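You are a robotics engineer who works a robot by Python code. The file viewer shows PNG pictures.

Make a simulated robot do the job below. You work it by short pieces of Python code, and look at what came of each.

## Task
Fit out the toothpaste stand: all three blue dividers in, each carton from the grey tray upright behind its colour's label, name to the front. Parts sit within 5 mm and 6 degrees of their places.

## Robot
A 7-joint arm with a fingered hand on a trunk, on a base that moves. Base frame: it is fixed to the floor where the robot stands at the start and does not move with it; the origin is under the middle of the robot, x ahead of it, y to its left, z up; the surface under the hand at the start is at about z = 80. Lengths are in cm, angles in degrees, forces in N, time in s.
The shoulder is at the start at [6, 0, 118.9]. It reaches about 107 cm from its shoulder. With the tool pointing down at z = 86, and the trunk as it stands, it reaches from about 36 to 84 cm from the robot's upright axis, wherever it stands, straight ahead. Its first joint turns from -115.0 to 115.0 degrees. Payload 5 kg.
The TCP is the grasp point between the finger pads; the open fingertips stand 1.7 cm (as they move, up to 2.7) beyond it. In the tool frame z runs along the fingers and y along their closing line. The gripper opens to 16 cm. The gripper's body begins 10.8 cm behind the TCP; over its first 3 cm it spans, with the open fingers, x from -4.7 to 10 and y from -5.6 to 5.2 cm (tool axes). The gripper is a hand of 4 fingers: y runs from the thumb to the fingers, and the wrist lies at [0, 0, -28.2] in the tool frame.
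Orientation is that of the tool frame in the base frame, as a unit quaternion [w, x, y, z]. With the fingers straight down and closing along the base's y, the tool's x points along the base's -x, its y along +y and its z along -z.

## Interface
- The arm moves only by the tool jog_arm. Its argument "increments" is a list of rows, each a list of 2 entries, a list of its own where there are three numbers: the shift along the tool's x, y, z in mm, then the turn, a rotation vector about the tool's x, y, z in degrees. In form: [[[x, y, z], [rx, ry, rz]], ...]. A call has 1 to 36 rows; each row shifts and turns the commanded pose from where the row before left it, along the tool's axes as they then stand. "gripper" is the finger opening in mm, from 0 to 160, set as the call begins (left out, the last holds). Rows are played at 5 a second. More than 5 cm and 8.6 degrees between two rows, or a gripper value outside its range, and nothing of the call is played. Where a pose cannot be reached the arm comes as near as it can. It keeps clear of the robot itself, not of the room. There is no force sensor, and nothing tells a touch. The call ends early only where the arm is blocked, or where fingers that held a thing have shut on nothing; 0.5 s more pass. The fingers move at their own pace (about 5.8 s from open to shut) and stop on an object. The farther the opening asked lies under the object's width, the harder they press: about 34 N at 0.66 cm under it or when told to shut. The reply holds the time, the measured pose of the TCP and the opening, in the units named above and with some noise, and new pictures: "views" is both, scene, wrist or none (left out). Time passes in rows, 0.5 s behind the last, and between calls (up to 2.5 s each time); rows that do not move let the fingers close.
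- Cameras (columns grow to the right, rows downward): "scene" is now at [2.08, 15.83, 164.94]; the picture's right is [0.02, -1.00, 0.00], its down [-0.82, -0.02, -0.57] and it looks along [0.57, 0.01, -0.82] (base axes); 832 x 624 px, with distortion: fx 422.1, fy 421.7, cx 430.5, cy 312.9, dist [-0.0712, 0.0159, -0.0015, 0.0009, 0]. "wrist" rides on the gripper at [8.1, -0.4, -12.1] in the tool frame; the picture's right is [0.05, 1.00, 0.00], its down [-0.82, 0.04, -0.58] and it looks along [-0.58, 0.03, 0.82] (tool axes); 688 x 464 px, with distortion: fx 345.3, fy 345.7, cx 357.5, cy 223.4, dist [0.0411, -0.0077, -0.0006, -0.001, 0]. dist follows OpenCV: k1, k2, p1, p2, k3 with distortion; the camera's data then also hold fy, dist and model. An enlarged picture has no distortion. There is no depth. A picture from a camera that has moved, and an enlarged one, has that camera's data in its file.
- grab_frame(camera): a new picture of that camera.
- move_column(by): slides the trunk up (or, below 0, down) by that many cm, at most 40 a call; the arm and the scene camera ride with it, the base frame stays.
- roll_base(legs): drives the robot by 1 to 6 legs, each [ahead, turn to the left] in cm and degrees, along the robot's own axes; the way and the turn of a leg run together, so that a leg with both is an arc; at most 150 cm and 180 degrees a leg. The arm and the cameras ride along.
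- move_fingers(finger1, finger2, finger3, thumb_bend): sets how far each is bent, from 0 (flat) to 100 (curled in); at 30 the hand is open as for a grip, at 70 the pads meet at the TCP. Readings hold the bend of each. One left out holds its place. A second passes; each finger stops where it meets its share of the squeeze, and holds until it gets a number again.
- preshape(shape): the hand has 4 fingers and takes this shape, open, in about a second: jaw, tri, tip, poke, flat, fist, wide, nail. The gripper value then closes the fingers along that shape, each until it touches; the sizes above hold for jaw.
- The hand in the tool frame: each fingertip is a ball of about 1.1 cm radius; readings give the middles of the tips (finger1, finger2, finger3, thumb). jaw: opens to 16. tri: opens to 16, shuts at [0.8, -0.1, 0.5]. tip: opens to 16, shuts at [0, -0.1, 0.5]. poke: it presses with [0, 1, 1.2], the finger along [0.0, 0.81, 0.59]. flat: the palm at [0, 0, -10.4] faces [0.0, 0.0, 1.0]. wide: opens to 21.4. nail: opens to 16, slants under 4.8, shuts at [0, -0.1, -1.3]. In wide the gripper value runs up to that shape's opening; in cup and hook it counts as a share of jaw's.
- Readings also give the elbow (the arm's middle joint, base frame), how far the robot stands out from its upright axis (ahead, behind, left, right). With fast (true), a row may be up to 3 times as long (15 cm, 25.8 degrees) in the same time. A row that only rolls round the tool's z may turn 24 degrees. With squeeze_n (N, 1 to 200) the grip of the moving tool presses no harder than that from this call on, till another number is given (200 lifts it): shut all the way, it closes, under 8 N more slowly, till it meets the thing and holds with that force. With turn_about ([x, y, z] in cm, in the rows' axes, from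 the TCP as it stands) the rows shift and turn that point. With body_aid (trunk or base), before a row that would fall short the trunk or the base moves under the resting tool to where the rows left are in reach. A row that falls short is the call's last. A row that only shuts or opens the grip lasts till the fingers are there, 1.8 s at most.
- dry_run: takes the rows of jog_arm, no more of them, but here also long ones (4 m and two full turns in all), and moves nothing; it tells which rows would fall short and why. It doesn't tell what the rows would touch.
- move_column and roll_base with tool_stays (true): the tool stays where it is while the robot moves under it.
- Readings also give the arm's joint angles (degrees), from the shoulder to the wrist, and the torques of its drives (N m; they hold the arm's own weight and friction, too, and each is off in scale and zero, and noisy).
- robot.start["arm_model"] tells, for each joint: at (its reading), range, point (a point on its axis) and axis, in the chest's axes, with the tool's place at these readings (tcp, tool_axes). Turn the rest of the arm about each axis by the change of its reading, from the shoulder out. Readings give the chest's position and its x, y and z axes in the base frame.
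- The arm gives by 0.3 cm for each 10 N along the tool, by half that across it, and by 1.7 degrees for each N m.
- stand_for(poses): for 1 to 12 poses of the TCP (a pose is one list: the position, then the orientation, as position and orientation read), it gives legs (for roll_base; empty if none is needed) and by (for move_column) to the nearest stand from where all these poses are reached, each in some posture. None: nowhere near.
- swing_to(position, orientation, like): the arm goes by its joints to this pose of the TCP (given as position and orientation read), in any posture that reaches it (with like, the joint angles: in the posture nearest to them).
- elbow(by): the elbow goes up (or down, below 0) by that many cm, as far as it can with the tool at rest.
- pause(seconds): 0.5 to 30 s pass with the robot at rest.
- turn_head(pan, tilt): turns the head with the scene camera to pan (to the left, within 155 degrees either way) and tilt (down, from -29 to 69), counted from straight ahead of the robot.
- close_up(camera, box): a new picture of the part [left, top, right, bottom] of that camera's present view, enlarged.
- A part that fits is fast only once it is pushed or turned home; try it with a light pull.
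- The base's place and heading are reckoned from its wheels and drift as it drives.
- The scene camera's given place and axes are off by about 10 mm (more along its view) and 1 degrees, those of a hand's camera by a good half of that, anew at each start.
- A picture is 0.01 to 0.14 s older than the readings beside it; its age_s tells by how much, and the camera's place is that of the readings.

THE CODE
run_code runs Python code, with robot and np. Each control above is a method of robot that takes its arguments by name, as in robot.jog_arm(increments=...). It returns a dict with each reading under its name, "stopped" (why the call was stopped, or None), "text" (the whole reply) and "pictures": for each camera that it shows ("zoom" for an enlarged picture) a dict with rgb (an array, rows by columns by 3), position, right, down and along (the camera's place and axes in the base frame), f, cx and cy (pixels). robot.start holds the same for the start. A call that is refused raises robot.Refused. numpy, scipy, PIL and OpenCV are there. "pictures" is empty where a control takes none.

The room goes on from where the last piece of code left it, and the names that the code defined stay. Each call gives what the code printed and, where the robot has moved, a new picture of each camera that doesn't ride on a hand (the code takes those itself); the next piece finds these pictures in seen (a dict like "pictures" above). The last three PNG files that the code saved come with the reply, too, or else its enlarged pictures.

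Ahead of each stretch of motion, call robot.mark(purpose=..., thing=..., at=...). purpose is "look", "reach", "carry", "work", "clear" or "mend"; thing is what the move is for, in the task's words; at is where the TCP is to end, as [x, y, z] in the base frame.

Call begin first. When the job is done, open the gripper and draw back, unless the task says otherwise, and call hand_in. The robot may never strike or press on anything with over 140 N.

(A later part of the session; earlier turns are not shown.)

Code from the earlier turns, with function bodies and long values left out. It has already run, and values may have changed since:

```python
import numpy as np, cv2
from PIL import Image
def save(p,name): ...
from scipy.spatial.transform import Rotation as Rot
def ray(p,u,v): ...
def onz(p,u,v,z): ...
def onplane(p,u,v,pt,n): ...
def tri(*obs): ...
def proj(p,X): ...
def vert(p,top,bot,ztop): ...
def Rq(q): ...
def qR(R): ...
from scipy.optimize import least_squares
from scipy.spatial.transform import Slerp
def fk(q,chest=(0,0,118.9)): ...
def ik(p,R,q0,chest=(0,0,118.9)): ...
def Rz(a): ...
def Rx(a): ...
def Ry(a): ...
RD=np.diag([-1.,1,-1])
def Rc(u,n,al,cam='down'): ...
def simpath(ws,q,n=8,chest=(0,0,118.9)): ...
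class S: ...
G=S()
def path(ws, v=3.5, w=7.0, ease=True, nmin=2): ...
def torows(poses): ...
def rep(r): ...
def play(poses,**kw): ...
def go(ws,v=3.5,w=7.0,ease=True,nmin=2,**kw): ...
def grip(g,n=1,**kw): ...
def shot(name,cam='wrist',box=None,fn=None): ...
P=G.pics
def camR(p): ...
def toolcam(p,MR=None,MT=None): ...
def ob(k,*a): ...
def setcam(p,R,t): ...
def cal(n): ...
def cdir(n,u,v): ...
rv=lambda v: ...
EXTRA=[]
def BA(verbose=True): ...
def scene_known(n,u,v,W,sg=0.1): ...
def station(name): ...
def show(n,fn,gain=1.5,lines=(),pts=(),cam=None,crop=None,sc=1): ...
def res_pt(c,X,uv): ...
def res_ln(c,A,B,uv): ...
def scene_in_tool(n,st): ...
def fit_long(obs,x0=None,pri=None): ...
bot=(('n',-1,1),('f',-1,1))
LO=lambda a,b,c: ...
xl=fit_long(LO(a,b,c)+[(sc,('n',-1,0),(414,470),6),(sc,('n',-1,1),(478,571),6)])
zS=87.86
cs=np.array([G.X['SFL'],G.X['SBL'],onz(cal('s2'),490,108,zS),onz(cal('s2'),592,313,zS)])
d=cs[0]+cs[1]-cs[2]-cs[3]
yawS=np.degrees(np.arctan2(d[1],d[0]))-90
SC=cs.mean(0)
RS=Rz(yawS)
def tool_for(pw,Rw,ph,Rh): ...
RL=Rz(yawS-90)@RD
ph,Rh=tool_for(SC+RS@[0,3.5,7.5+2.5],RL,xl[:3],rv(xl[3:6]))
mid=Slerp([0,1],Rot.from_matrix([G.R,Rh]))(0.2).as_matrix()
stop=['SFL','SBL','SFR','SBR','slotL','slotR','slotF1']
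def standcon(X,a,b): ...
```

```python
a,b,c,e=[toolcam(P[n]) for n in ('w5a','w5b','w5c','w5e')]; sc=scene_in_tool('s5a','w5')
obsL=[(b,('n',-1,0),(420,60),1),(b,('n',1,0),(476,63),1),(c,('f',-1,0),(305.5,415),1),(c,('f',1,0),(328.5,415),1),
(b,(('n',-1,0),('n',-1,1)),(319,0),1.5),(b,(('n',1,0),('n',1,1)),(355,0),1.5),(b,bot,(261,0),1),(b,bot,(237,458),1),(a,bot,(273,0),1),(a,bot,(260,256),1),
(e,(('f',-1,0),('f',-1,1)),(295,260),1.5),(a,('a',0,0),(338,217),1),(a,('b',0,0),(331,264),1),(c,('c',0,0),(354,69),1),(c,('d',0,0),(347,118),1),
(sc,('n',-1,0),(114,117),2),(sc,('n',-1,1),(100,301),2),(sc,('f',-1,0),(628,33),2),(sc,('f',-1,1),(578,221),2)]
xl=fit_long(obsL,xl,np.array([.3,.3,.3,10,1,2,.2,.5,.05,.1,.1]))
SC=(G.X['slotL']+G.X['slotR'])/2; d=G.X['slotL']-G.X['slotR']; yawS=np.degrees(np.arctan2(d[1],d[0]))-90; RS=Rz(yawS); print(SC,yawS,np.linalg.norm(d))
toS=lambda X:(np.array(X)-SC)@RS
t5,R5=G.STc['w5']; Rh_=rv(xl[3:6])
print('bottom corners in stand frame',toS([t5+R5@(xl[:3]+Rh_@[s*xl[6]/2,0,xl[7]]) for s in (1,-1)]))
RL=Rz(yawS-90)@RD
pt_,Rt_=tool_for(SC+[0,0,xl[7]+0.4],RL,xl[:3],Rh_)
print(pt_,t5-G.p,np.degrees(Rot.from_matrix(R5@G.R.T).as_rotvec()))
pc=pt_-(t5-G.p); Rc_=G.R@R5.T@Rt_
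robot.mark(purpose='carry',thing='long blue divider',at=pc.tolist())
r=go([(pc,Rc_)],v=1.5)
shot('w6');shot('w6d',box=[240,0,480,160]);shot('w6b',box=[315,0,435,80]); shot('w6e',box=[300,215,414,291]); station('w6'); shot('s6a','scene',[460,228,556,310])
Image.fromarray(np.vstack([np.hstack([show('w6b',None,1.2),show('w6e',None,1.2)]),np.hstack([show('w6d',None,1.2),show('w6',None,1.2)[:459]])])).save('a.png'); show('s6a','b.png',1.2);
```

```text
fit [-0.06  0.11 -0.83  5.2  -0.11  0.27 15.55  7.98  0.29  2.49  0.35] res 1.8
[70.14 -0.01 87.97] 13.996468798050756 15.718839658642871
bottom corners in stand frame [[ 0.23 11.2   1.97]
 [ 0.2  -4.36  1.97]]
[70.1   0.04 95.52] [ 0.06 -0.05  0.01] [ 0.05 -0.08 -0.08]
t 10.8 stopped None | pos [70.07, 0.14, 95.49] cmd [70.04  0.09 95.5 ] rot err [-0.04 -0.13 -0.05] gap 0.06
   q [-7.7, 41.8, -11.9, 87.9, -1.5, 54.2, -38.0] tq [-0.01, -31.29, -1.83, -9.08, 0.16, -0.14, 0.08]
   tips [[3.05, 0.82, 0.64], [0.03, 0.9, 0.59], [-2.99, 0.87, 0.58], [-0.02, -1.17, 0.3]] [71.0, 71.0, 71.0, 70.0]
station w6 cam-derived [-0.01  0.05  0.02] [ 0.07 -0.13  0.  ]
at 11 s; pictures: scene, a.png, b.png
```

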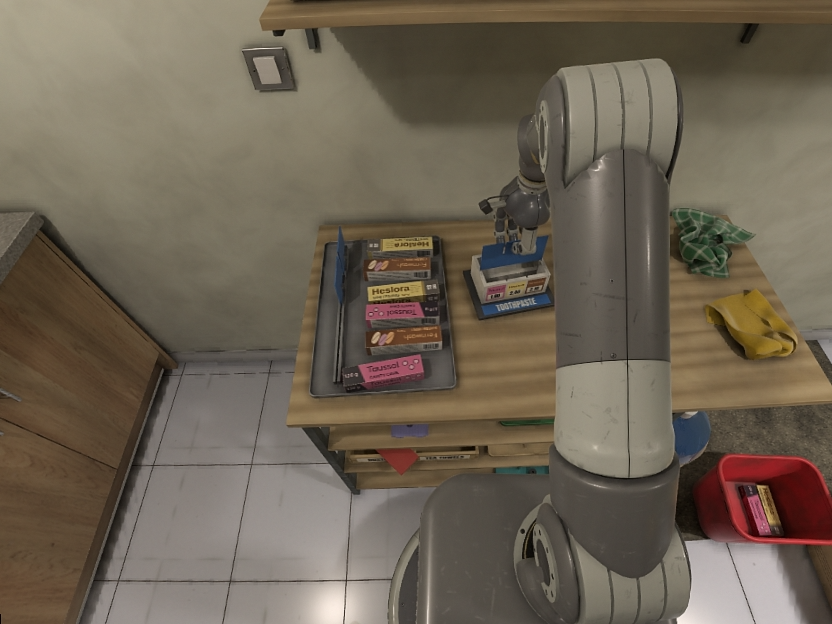

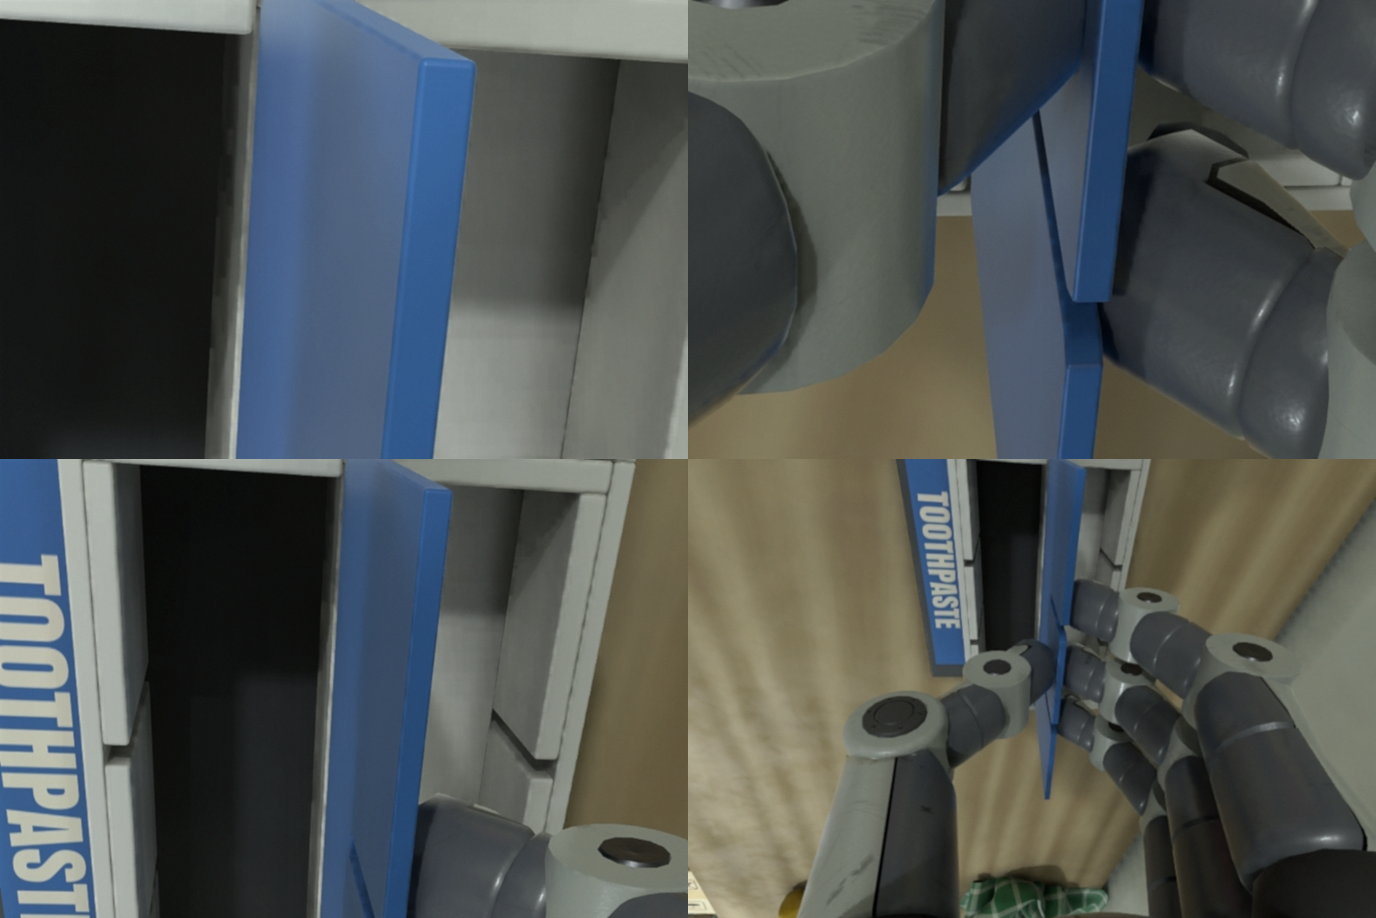

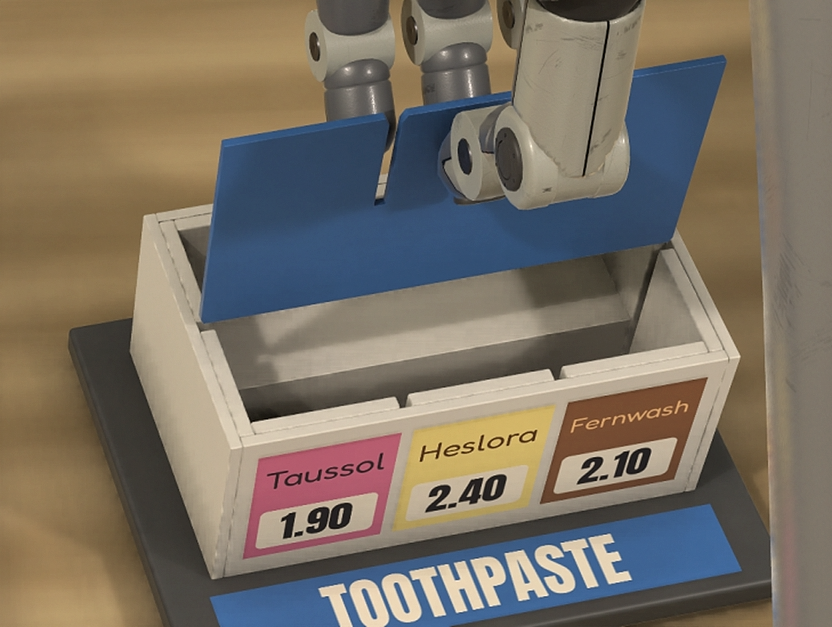

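```python
c=cal('s6a'); pl=SC+RS@[-0.13,0,0]
A=toS(onplane(c,201,323,pl,RS[:,0])); B=toS(onplane(c,672,241,pl,RS[:,0])); print(A,B,'slots by scene',toS(onz(c,198,326.5,SC[2])),toS(onz(c,671,243.5,SC[2])),toS(onz(c,231,450,SC[2])),toS(onz(c,740,357,SC[2])))
shot('s6b','scene',[470,255,510,285],fn='a.png'); shot('s6c','scene',[522,243,562,273],fn='b.png')
```

```text
[-0.13  7.84  0.35] [-0.13 -7.78  0.31] slots by scene [0.04 7.86 0.  ] [ 0.03 -7.87  0.  ] [-4.96  8.25  0.  ] [-4.92 -8.26  0.  ]
at 11 s; pictures: a.png, b.png
```

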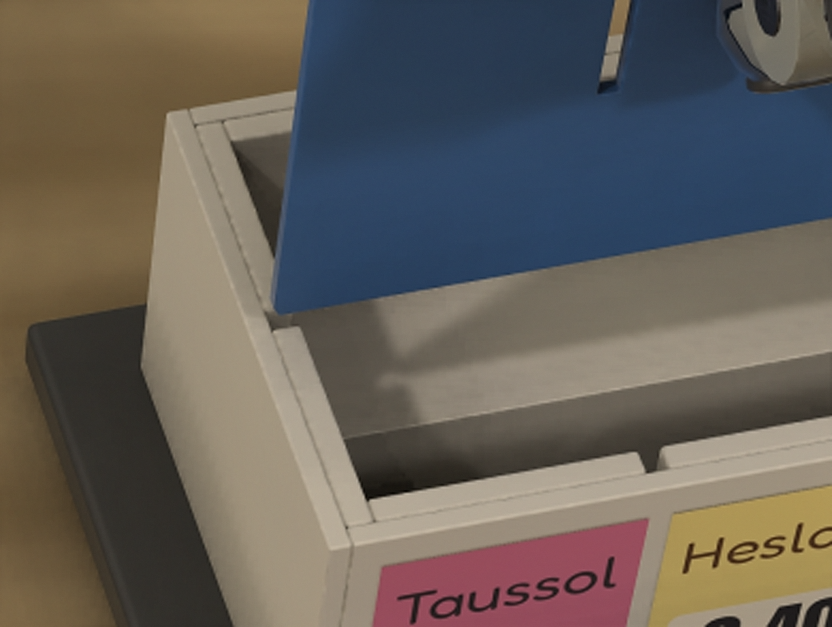

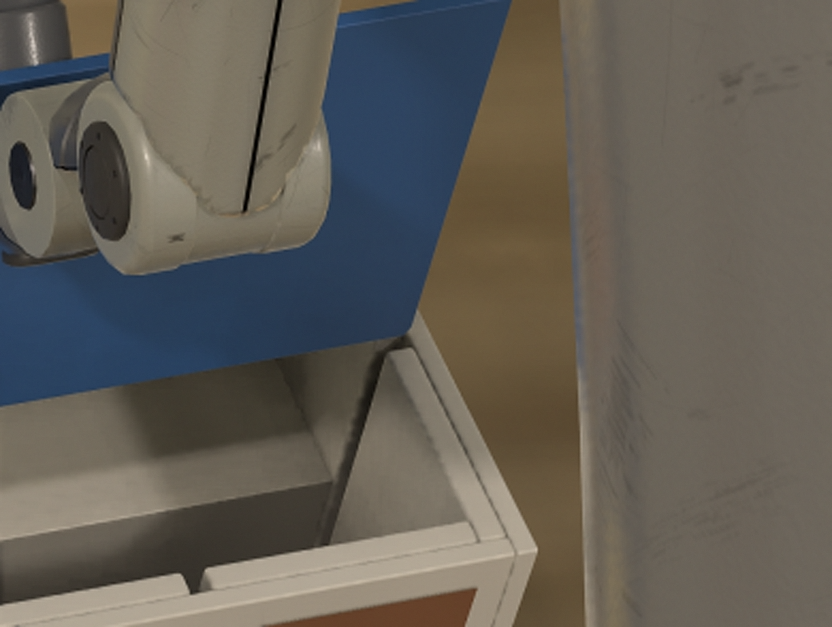

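```python
pe=G.p+RS@[-0.02,-0.03,-0.9]
robot.mark(purpose='carry',thing='long blue divider',at=(pe-[0,0,6.2]).tolist())
r=go([(pe,None)],v=0.4)
shot('w7');shot('w7b',box=[315,0,435,80]); station('w7'); shot('s7a','scene',[460,228,556,310])
show('w7b','a.png',1.2); show('s7a','b.png',1.2);
```

```text
t 11.9 stopped None | pos [70.06, -0.03, 94.59] cmd [70.02  0.06 94.6 ] rot err [-0.04 -0.13 -0.05] gap 0.06
   q [-7.5, 42.7, -11.7, 87.9, -1.0, 53.1, -37.8] tq [-0.57, -30.72, -2.15, -9.4, 0.15, -0.17, 0.17]
   tips [[3.05, 0.82, 0.64], [0.03, 0.9, 0.59], [-2.99, 0.87, 0.58], [-0.02, -1.17, 0.3]] [71.0, 71.0, 71.0, 70.0]
station w7 cam-derived [ 0.11  0.03 -0.1 ] [ 0.03 -0.16 -0.1 ]
at 12 s; pictures: scene, a.png, b.png
```

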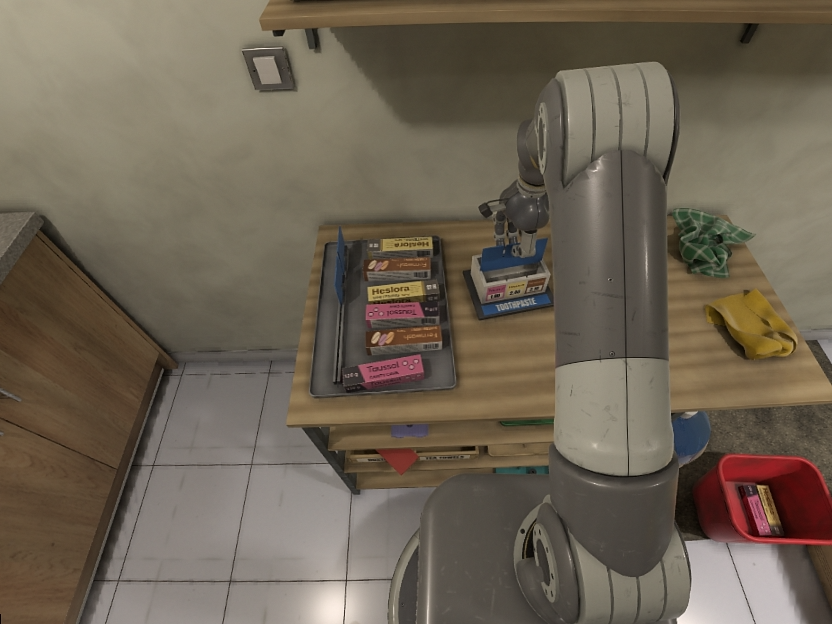

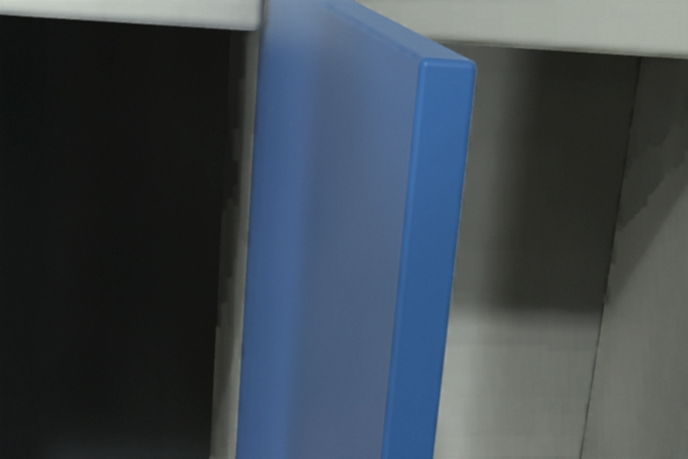

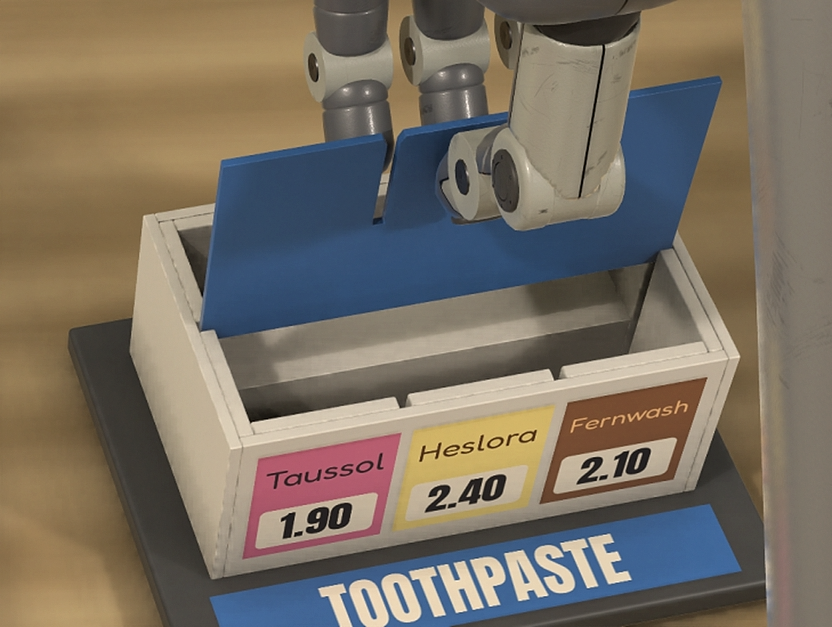

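```python
c=cal('s7a'); print('step edge at right wall',toS(onplane(c,630,320,SC+RS@[0,-7.36,0],RS[:,1])))
pe=G.p+[0,0,-6.3]
robot.mark(purpose='carry',thing='long blue divider',at=pe.tolist())
r=go([(pe,None)],v=0.9)
shot('w8');shot('w8b',box=[315,0,435,80]); station('w8'); shot('s8a','scene',[460,228,556,310])
show('w8b','a.png',1.2); show('s8a','b.png',1.2); show('w8','c.png',1.2);
```

```text
step edge at right wall [ 0.24 -7.36 -3.85]
t 13.8 stopped None | pos [70.2, 0.02, 88.47] cmd [70.02  0.06 88.3 ] rot err [-0.02 -0.3  -0.05] gap 0.06
   q [-6.4, 48.3, -10.1, 87.9, 1.8, 46.3, -36.7] tq [0.19, -29.96, -1.74, -7.24, 0.07, -0.09, 0.12]
   tips [[3.05, 0.82, 0.64], [0.03, 0.9, 0.59], [-2.99, 0.87, 0.58], [-0.02, -1.17, 0.3]] [71.0, 71.0, 71.0, 70.0]
station w8 cam-derived [-0.01  0.05  0.18] [-0.02 -0.24 -0.13]
at 14 s; pictures: scene, a.png, b.png, c.png
```

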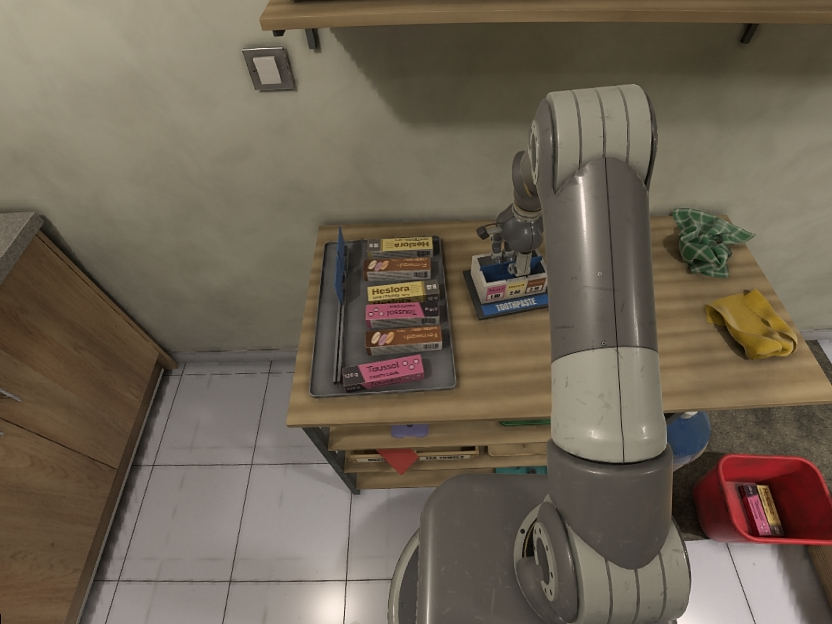

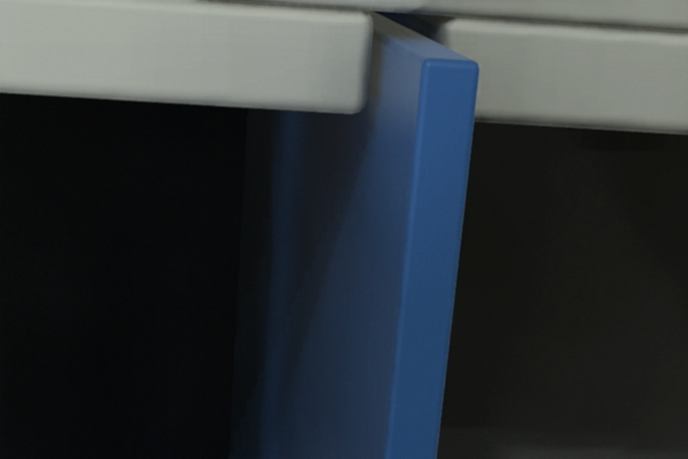

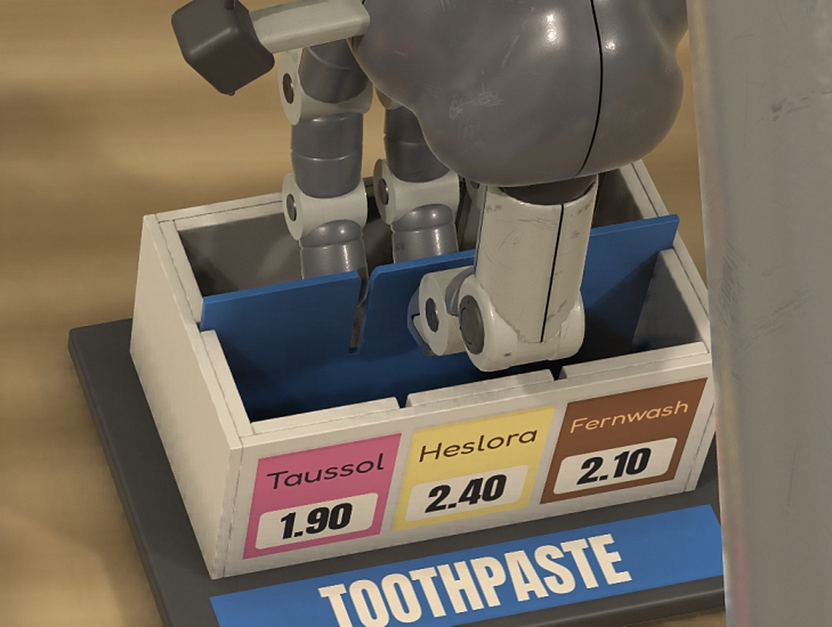

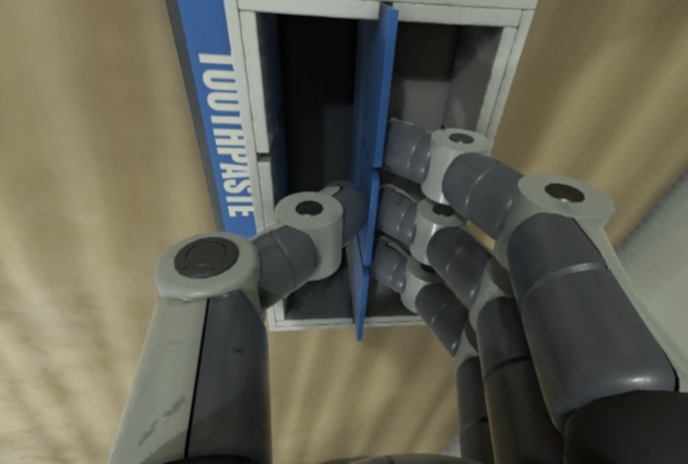

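```python
P['w4c']['st']='w4'
ob('d2near',('w4c',272,382)); ob('d3far',('w4',340.5,453)); ob('B1fl',('w4',262,170),('w2',244,212))
BA(False); print([G.X[k] for k in ('d2near','d2far','d3near','d3far')])
robot.mark(purpose='clear',thing='long blue divider',at=[69,8,95.5])
grip(16)
Rg=Rz(5.7)@RD
mid=Slerp([0,1],Rot.from_matrix([G.R,Rg]))(0.2).as_matrix()
go([(G.p+[0,0,3.5],None),([69,8,95.5],mid)])
r=robot.preshape(shape='tip'); rep(r)
shot('w9',fn='a.png'); station('w9'); shot('s9','scene',[380,170,580,320],fn='b.png')
```

```text
cost 23.6 n 145 wrist [-0.46  0.18 -0.22  0.53 -0.54 -0.54] +- [0.14 0.15 0.11 0.05 0.06 0.07] 
scene [-0.11 -0.91 -0.14  0.    0.71  0.03] +- [0.18 0.17 0.11 0.26 0.28 0.23] rad [-0.01  0.05]
   w0 [-0.02  0.01  0.    0.06  0.08  0.06]
   w1 [ 0.03 -0.03  0.01 -0.03 -0.1  -0.01]
   w2 [-0.01  0.   -0.01  0.    0.01 -0.  ]
   w4 [-0.01  0.02 -0.02  0.02  0.02  0.  ]
   w5 [ 0.01  0.    0.03 -0.03  0.02 -0.05]
[array([61.65, 41.09, 89.79]), array([70.47, 41.97, 89.84]), array([72.14, 42.13, 89.75]), array([80.89, 43.  , 89.82])]
t 14.9 stopped None | pos [70.15, -0.13, 88.18] cmd [70.02  0.06 88.3 ] rot err [-0.11 -0.23 -0.12] gap 1.68
   q [-6.4, 48.5, -10.0, 88.0, 1.9, 46.1, -36.6] tq [-0.41, -32.13, -1.87, -8.88, 0.1, -0.08, 0.06]
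   tips [[3.0, 1.84, 0.6], [-0.03, 1.82, 0.61], [-2.93, 1.81, 0.6], [0.02, -2.02, 0.42]] [66.0, 66.0, 66.0, 66.0]
t 16.3 stopped None | pos [69.15, 7.97, 95.44] cmd [69.   8.  95.5] rot err [-0.39 -0.15 -0.04] gap 1.73
   q [-12.0, 41.6, -7.4, 87.7, -6.7, 54.9, -43.7] tq [0.31, -30.04, -1.58, -9.03, 0.13, 0.06, 0.11]
   tips [[3.0, 1.84, 0.6], [-0.03, 1.82, 0.61], [-2.93, 1.81, 0.6], [0.02, -2.02, 0.42]] [66.0, 66.0, 66.0, 66.0]
t 17.2 stopped None | pos [69.15, 7.9, 95.48] cmd [69.   8.  95.5] rot err [-0.08 -0.06 -0.03] gap 15.98
   q [-11.8, 41.6, -7.3, 87.7, -6.6, 54.9, -43.8] tq [-0.22, -30.56, -1.08, -9.14, 0.1, -0.07, 0.09]
   tips [[2.97, 11.99, -1.07], [-0.02, 8.84, 0.69], [-2.98, 12.0, -1.14], [-0.01, -8.88, 0.61]] [5.0, 31.0, 5.0, 30.0]
station w9 cam-derived [-0.04  0.05 -0.07] [-0.12  0.05 -0.15]
at 17 s; pictures: scene, a.png, b.png
```

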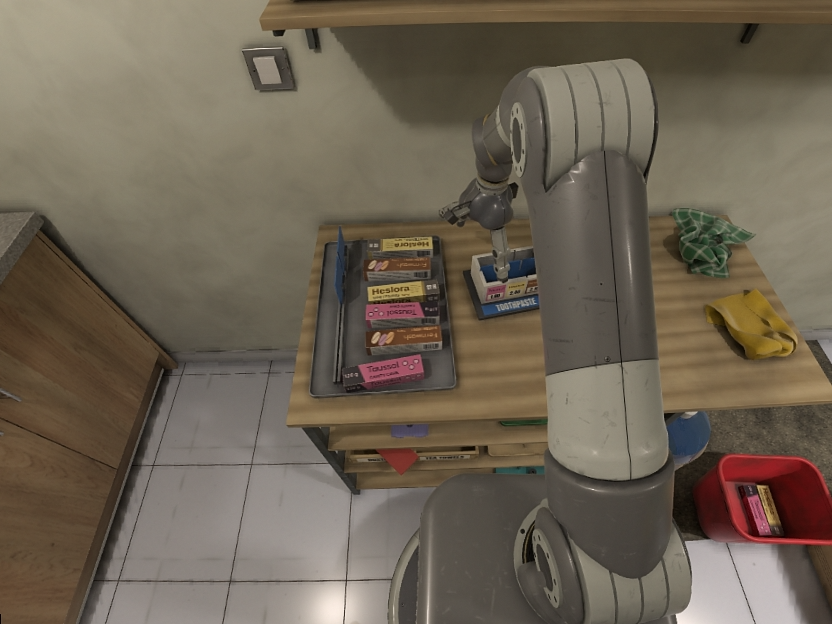

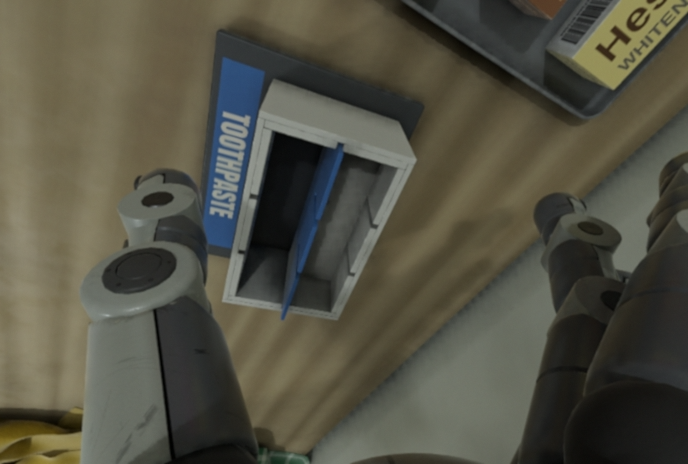

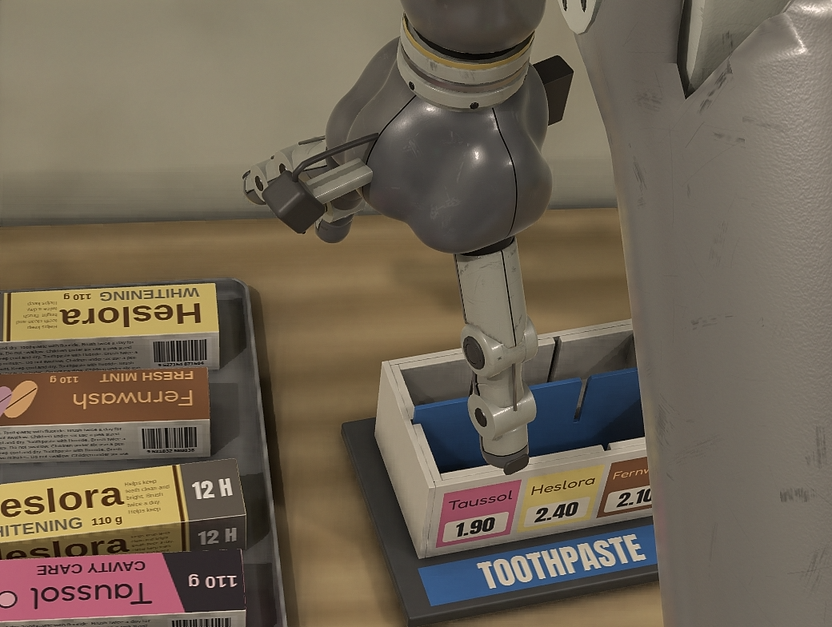

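```python
shot('w9a',box=[200,70,440,230]); shot('w9b',box=[190,175,430,335]); shot('w9c',box=[480,0,688,140]); station('w9')
Image.fromarray(np.vstack([show('w9a',None,1.3),show('w9b',None,1.3)])).save('a.png')
d2c=(G.X['d2near']+G.X['d2far'])/2; pg=d2c+Rz(5.7)@[2.0,0.05,-0.7]; print(pg)
robot.mark(purpose='reach',thing='short blue divider',at=pg.tolist())
r=go([(pg+[0,-2,5.3],Rg),(pg,Rg)],v=2.6,w=5,gripper=24)
shot('w10',fn='b.png'); shot('w10a',box=[240,40,510,220],fn='c.png'); station('w10'); shot('s10','scene',[290,220,390,320])
```

```text
station w9 cam-derived [-0.04  0.05 -0.07] [-0.12  0.05 -0.15]
[68.05 41.78 89.12]
t 21.1 stopped None | pos [68.05, 41.84, 89.19] cmd [68.05 41.78 89.12] rot err [-0.35  0.1   0.03] gap 2.38
   q [-32.1, 68.1, 5.0, 46.1, -27.4, 78.1, -81.7] tq [0.1, -37.9, 1.03, -9.94, 0.16, 0.07, 0.09]
   tips [[3.07, 12.45, -1.46], [-0.04, 2.17, 0.62], [-2.97, 12.51, -1.54], [-0.06, -2.44, 0.3]] [0.0, 64.0, 1.0, 64.0]
station w10 cam-derived [-0.05  0.01 -0.03] [-0.38  0.03 -0.03]
at 21 s; pictures: scene, a.png, b.png, c.png
```

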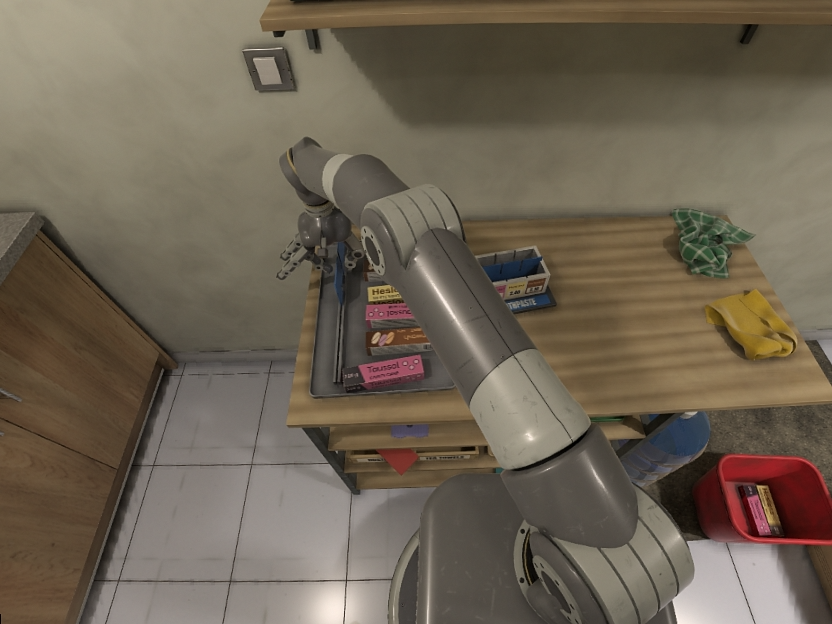

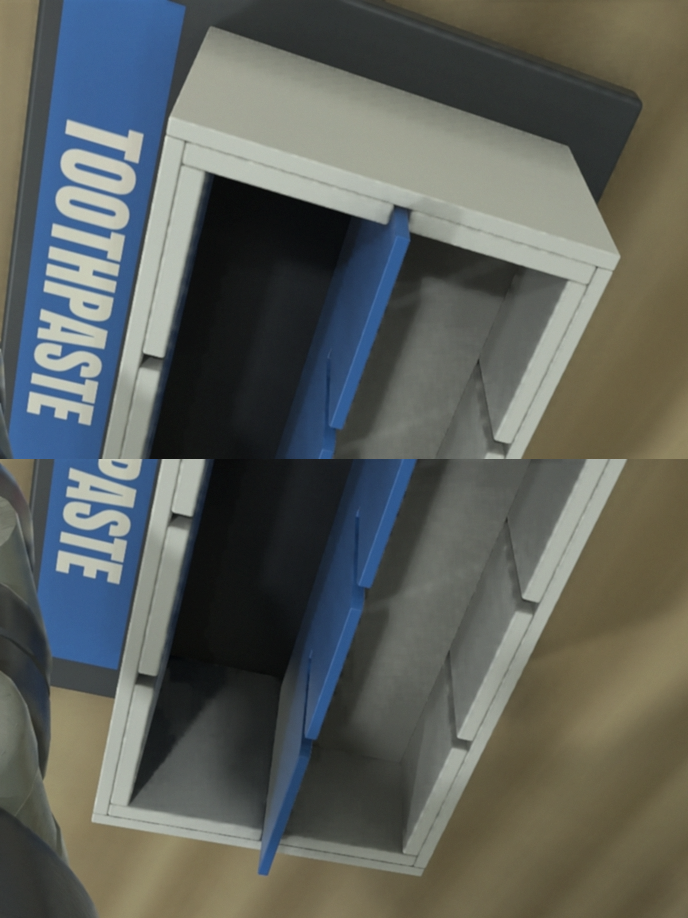

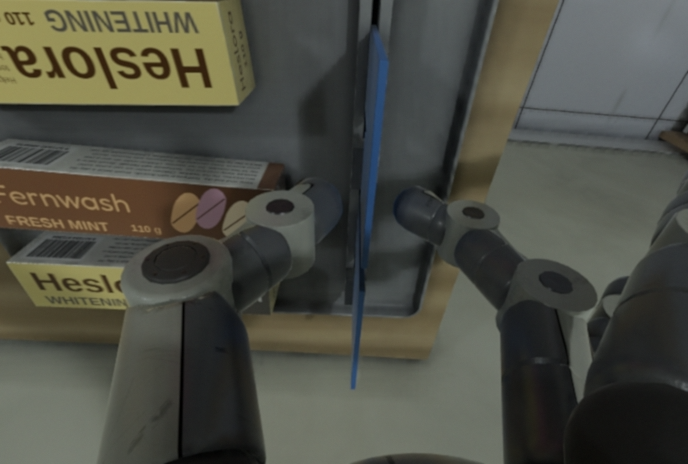

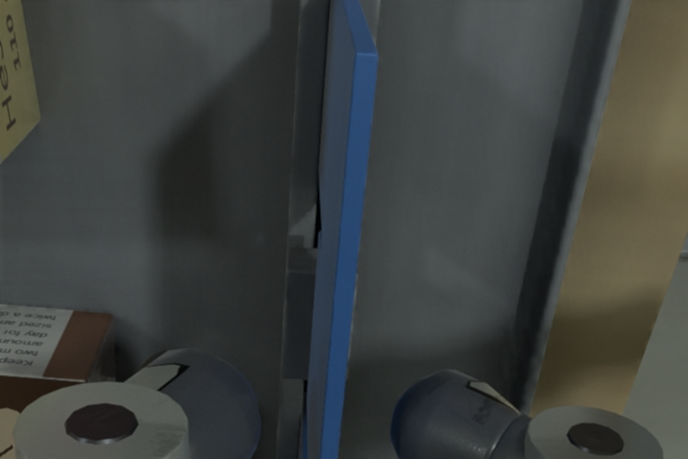

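```python
c=toolcam(P['w10a']); print(onz(c,367,54,-0.7),onz(toolcam(P['w10']),364,267,-0.7))
r=grip(0,squeeze_n=20)
shot('w11a',box=[240,0,510,180]); station('w11')
pe=G.p+[0,0,5.5]
robot.mark(purpose='carry',thing='short blue divider',at=pe.tolist())
r=go([(pe,None)],v=1.5)
shot('w12',fn='a.png'); shot('w12a',box=[270,0,480,140]); shot('w12b',box=[260,140,470,280]); station('w12'); shot('s12','scene',[285,215,385,315],fn='c.png')
Image.fromarray(np.vstack([show('w12a',None,1.5),show('w12b',None,1.5)])).save('b.png')
```

```text
[ 6.36  0.02 -0.7 ] [-2.47 -0.02 -0.7 ]
t 22.6 stopped None | pos [68.08, 41.84, 89.21] cmd [68.05 41.78 89.12] rot err [-0.23 -0.01  0.03] gap 0.06
   q [-32.0, 68.0, 5.0, 46.3, -27.3, 77.9, -81.7] tq [-0.39, -37.65, 0.84, -10.0, 0.08, 0.08, 0.1]
   tips [[2.92, 12.05, -1.16], [0.05, 1.03, 0.52], [-3.01, 12.13, -1.09], [0.01, -0.98, 0.38]] [5.0, 70.0, 5.0, 70.0]
station w11 cam-derived [-0.01  0.01 -0.01] [-0.31 -0.02 -0.05]
t 24.0 stopped None | pos [68.08, 41.78, 94.71] cmd [68.05 41.78 94.62] rot err [-0.11 -0.01  0.03] gap 0.07
   q [-32.2, 63.9, 4.6, 46.0, -28.6, 83.3, -83.9] tq [-0.76, -37.3, 0.45, -10.97, 0.03, 0.18, 0.01]
   tips [[3.03, 10.3, 0.14], [0.05, 1.03, 0.52], [-2.94, 10.26, 0.19], [0.0, -0.94, 0.3]] [18.0, 70.0, 18.0, 71.0]
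station w12 cam-derived [-0.17  0.13 -0.07] [-0.24 -0.06  0.05]
at 24 s; pictures: scene, a.png, c.png, b.png
```

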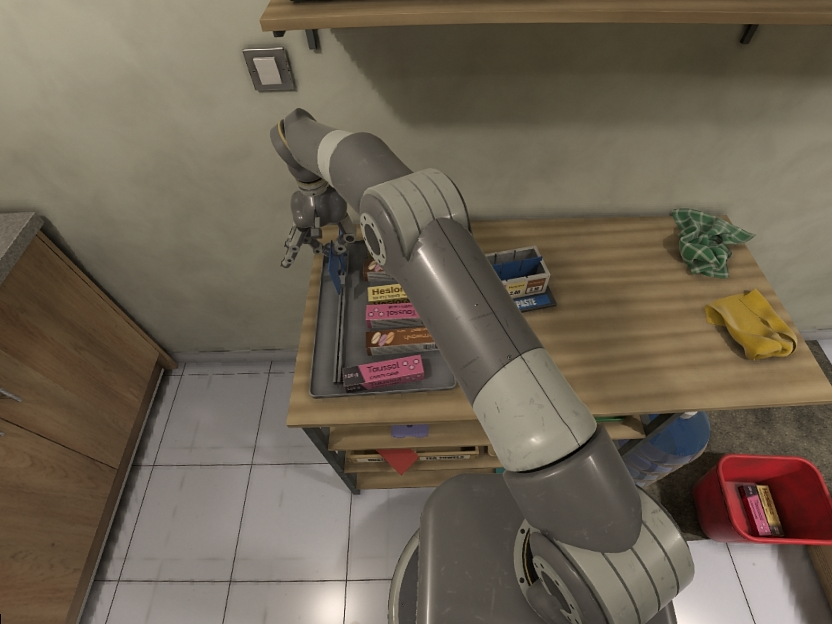

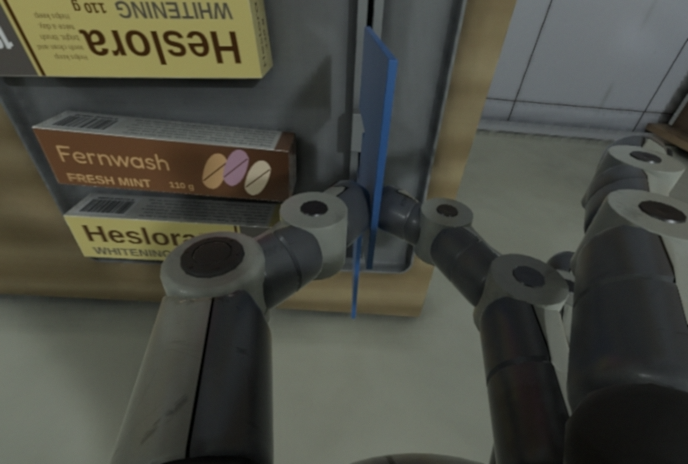

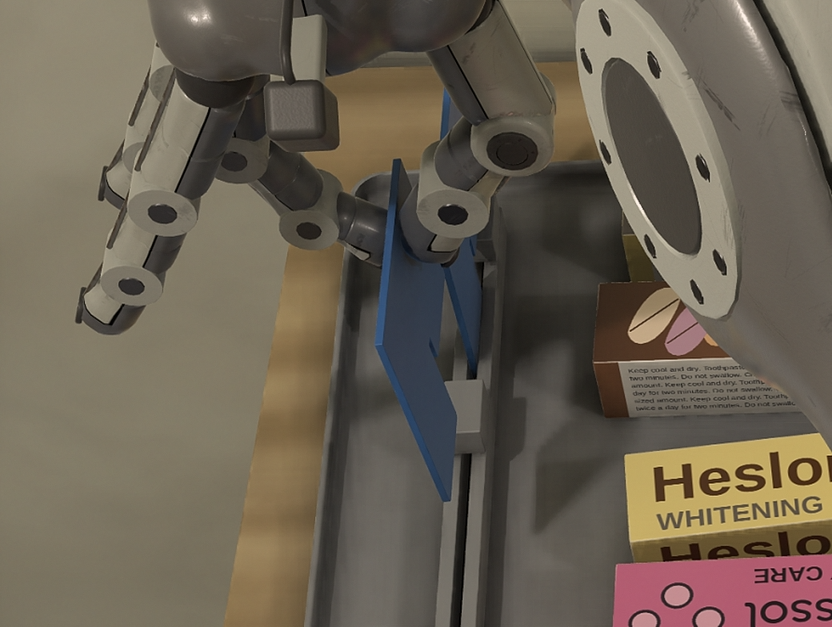

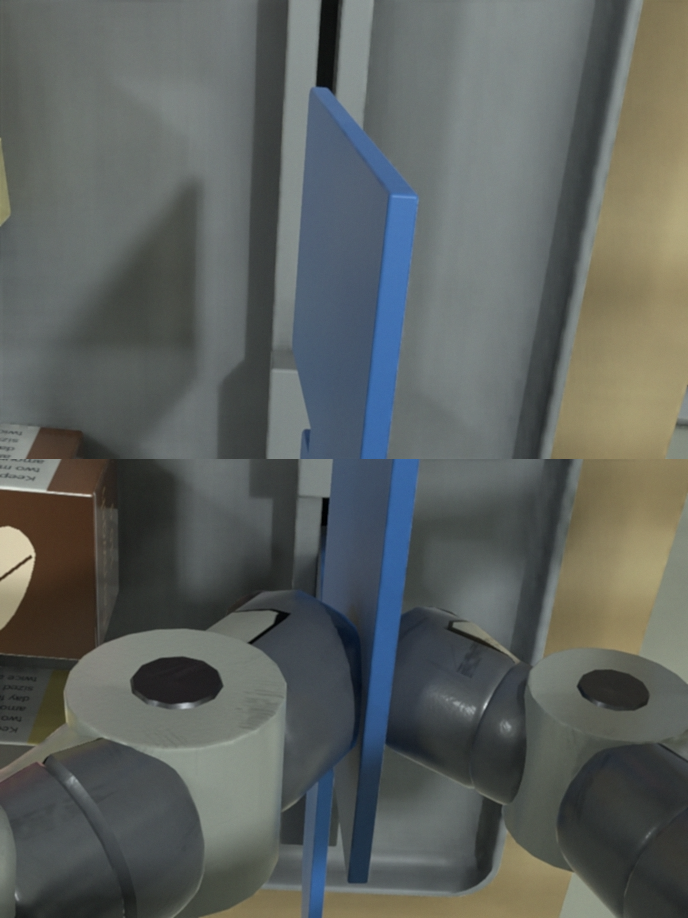

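```python
ob('SFL',('w9a',169,117)); ob('SBL',('w9a',620,256)); ob('SFLb',('w9a',211,26)); ob('SBLb',('w9a',568,146)); ob('LabLi',('w9a',186,6))
ob('SFR',('w9b',92,363)); ob('SBR',('w9b',421,417)); ob('slotF1',('w9a',143,360))
ob('d2near',('w10a',367,54)); ob('d2far',('w10',364,267)); ob('d3far',('w10',353,388))
BA(False)
cs=np.array([G.X[k] for k in ('SFL','SBL','SBR','SFR')]); SC=cs.mean(0); d=cs[0]+cs[1]-cs[2]-cs[3]; yawS=np.degrees(np.arctan2(d[1],d[0]))-90; RS=Rz(yawS); print(SC,yawS,toS(cs))
for n,q in (('w9a',(143,360)),('w9b',(136,219)),('w9b',(537,149)),('w9b',(470,286))): print(toS(onz(cal(n),*q,SC[2])))
for n,q in (('w9a',(403,238)),('w9a',(336,427)),('w9a',(328,453)),('w9b',(311,279)),('w9b',(305,296)),('w9b',(264,415))): print('long',toS(onz(cal(n),*q,SC[2]+1.3)))
def fit_short(obs,x0,pri):
    def f(x):
        R=rv(x[3:6]); L,H,t=x[6:]
        M=lambda a,b,c: x[:3]+R@np.array([{'n':L/2,'f':-L/2}[a],b*t/2,c*H])
        r=[(x-x0)/pri]
        for c,m,uv,sg in obs:
            r.append((res_pt(c,M(*m),uv) if len(m)==3 else res_ln(c,M(*m[0]),M(*m[1]),uv))/sg)
        return np.concatenate(r)
    s=least_squares(f,x0); print('fit',s.x,'res',np.abs(s.fun).max().round(1),'sd',np.sqrt(np.diag(np.linalg.inv(s.jac.T@s.jac)))); return s.x
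a,b=toolcam(P['w12a']),toolcam(P['w12b']); sc=scene_in_tool('s12','w12')
xs=fit_short([(a,('n',-1,0),(389,196),1),(a,('n',1,0),(418,198),1),(a,('n',-1,1),(311,87),1),(a,('n',1,1),(328,88),1),(a,bot,(294,340),1),(b,('f',-1,0),(349,423),1),(b,('f',1,0),(367,423),1),
 (sc,('n',-1,0),(384,346),4),(sc,('n',-1,1),(452,499),4),(sc,('f',-1,0),(401,159),4)],np.array([1.95,0.2,-0.7,5,0,0,8.85,9.5,0.29]),np.array([.2,.4,.2,10,1,3,.05,.5,.01]))
```

```text
cost 26.4 n 167 wrist [-0.46  0.22 -0.22  0.54 -0.56 -0.55] +- [0.12 0.13 0.1  0.05 0.05 0.07] 
scene [-0.08 -0.94 -0.17 -0.04  0.67  0.04] +- [0.17 0.15 0.09 0.24 0.26 0.22] rad [-0.01  0.04]
   w0 [-0.02  0.01  0.02  0.03  0.07  0.04]
   w1 [ 0.03 -0.02  0.02 -0.03 -0.11  0.01]
   w10 [-0.01 -0.04 -0.01  0.   -0.    0.02]
   w2 [-0.01  0.01 -0.01  0.01  0.   -0.  ]
   w4 [-0.01  0.04 -0.03  0.02  0.02  0.03]
   w5 [ 0.    0.    0.05 -0.02  0.05 -0.03]
   w9 [ 0.02  0.01 -0.03  0.04 -0.04 -0.05]
[70.1   0.04 88.08] 14.03743281907262 [[-4.93  8.24 -0.  ]
 [ 4.93  8.24  0.  ]
 [ 4.93 -8.24 -0.  ]
 [-4.93 -8.24  0.  ]]
[-4.49  2.51  0.  ]
[-4.55 -2.5   0.  ]
[4.54 2.54 0.  ]
[ 4.52 -2.46  0.  ]
long [-0.02  7.75  1.3 ]
long [-0.02  2.86  1.3 ]
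long [0.01 2.09 1.3 ]
long [-0.01 -2.12  1.3 ]
long [-0.01 -2.75  1.3 ]
long [ 0.03 -7.7   1.3 ]
fit [ 1.95  0.27 -0.75  3.46 -0.93  0.54  8.87  9.37  0.28] res 1.0 sd [0.03 0.01 0.06 0.15 0.15 0.08 0.05 0.23 0.01]
at 24 s; pictures: none, as the robot has not moved
```

```python
RSh=RS@RD
ph,Rh=tool_for(SC+RS@[0,-2.49,9.5+2.0],RSh,xs[:3],rv(xs[3:6])); print(ph)
mid=Slerp([0,1],Rot.from_matrix([G.R,Rh]))(0.3).as_matrix()
robot.mark(purpose='carry',thing='short blue divider',at=ph.tolist())
r=go([([68.6,29,99.5],mid),(ph,Rh)])
shot('w13',fn='a.png'); shot('w13a',box=[270,0,480,140]); shot('w13b',box=[260,140,470,280]); station('w13'); shot('s13','scene',[460,215,570,310],fn='c.png')
Image.fromarray(np.vstack([show('w13a',None,1.2),show('w13b',None,1.2)])).save('b.png')
```

```text
[72.63 -2.1  98.79]
t 27.1 stopped None | pos [72.72, -2.18, 98.78] cmd [72.63 -2.1  98.79] rot err [-0.12  0.02 -0.33] gap 0.07
   q [7.4, 47.7, 7.3, 70.9, -23.8, 74.9, -126.3] tq [-1.01, -32.98, 1.46, -10.14, 0.11, 0.2, 0.15]
   tips [[2.99, 10.15, 0.16], [0.05, 1.03, 0.52], [-3.01, 10.17, 0.24], [0.0, -0.94, 0.3]] [19.0, 70.0, 19.0, 71.0]
station w13 cam-derived [ 0.   -0.17 -0.01] [-0.23  0.06 -0.27]
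at 27 s; pictures: scene, a.png, c.png, b.png
```

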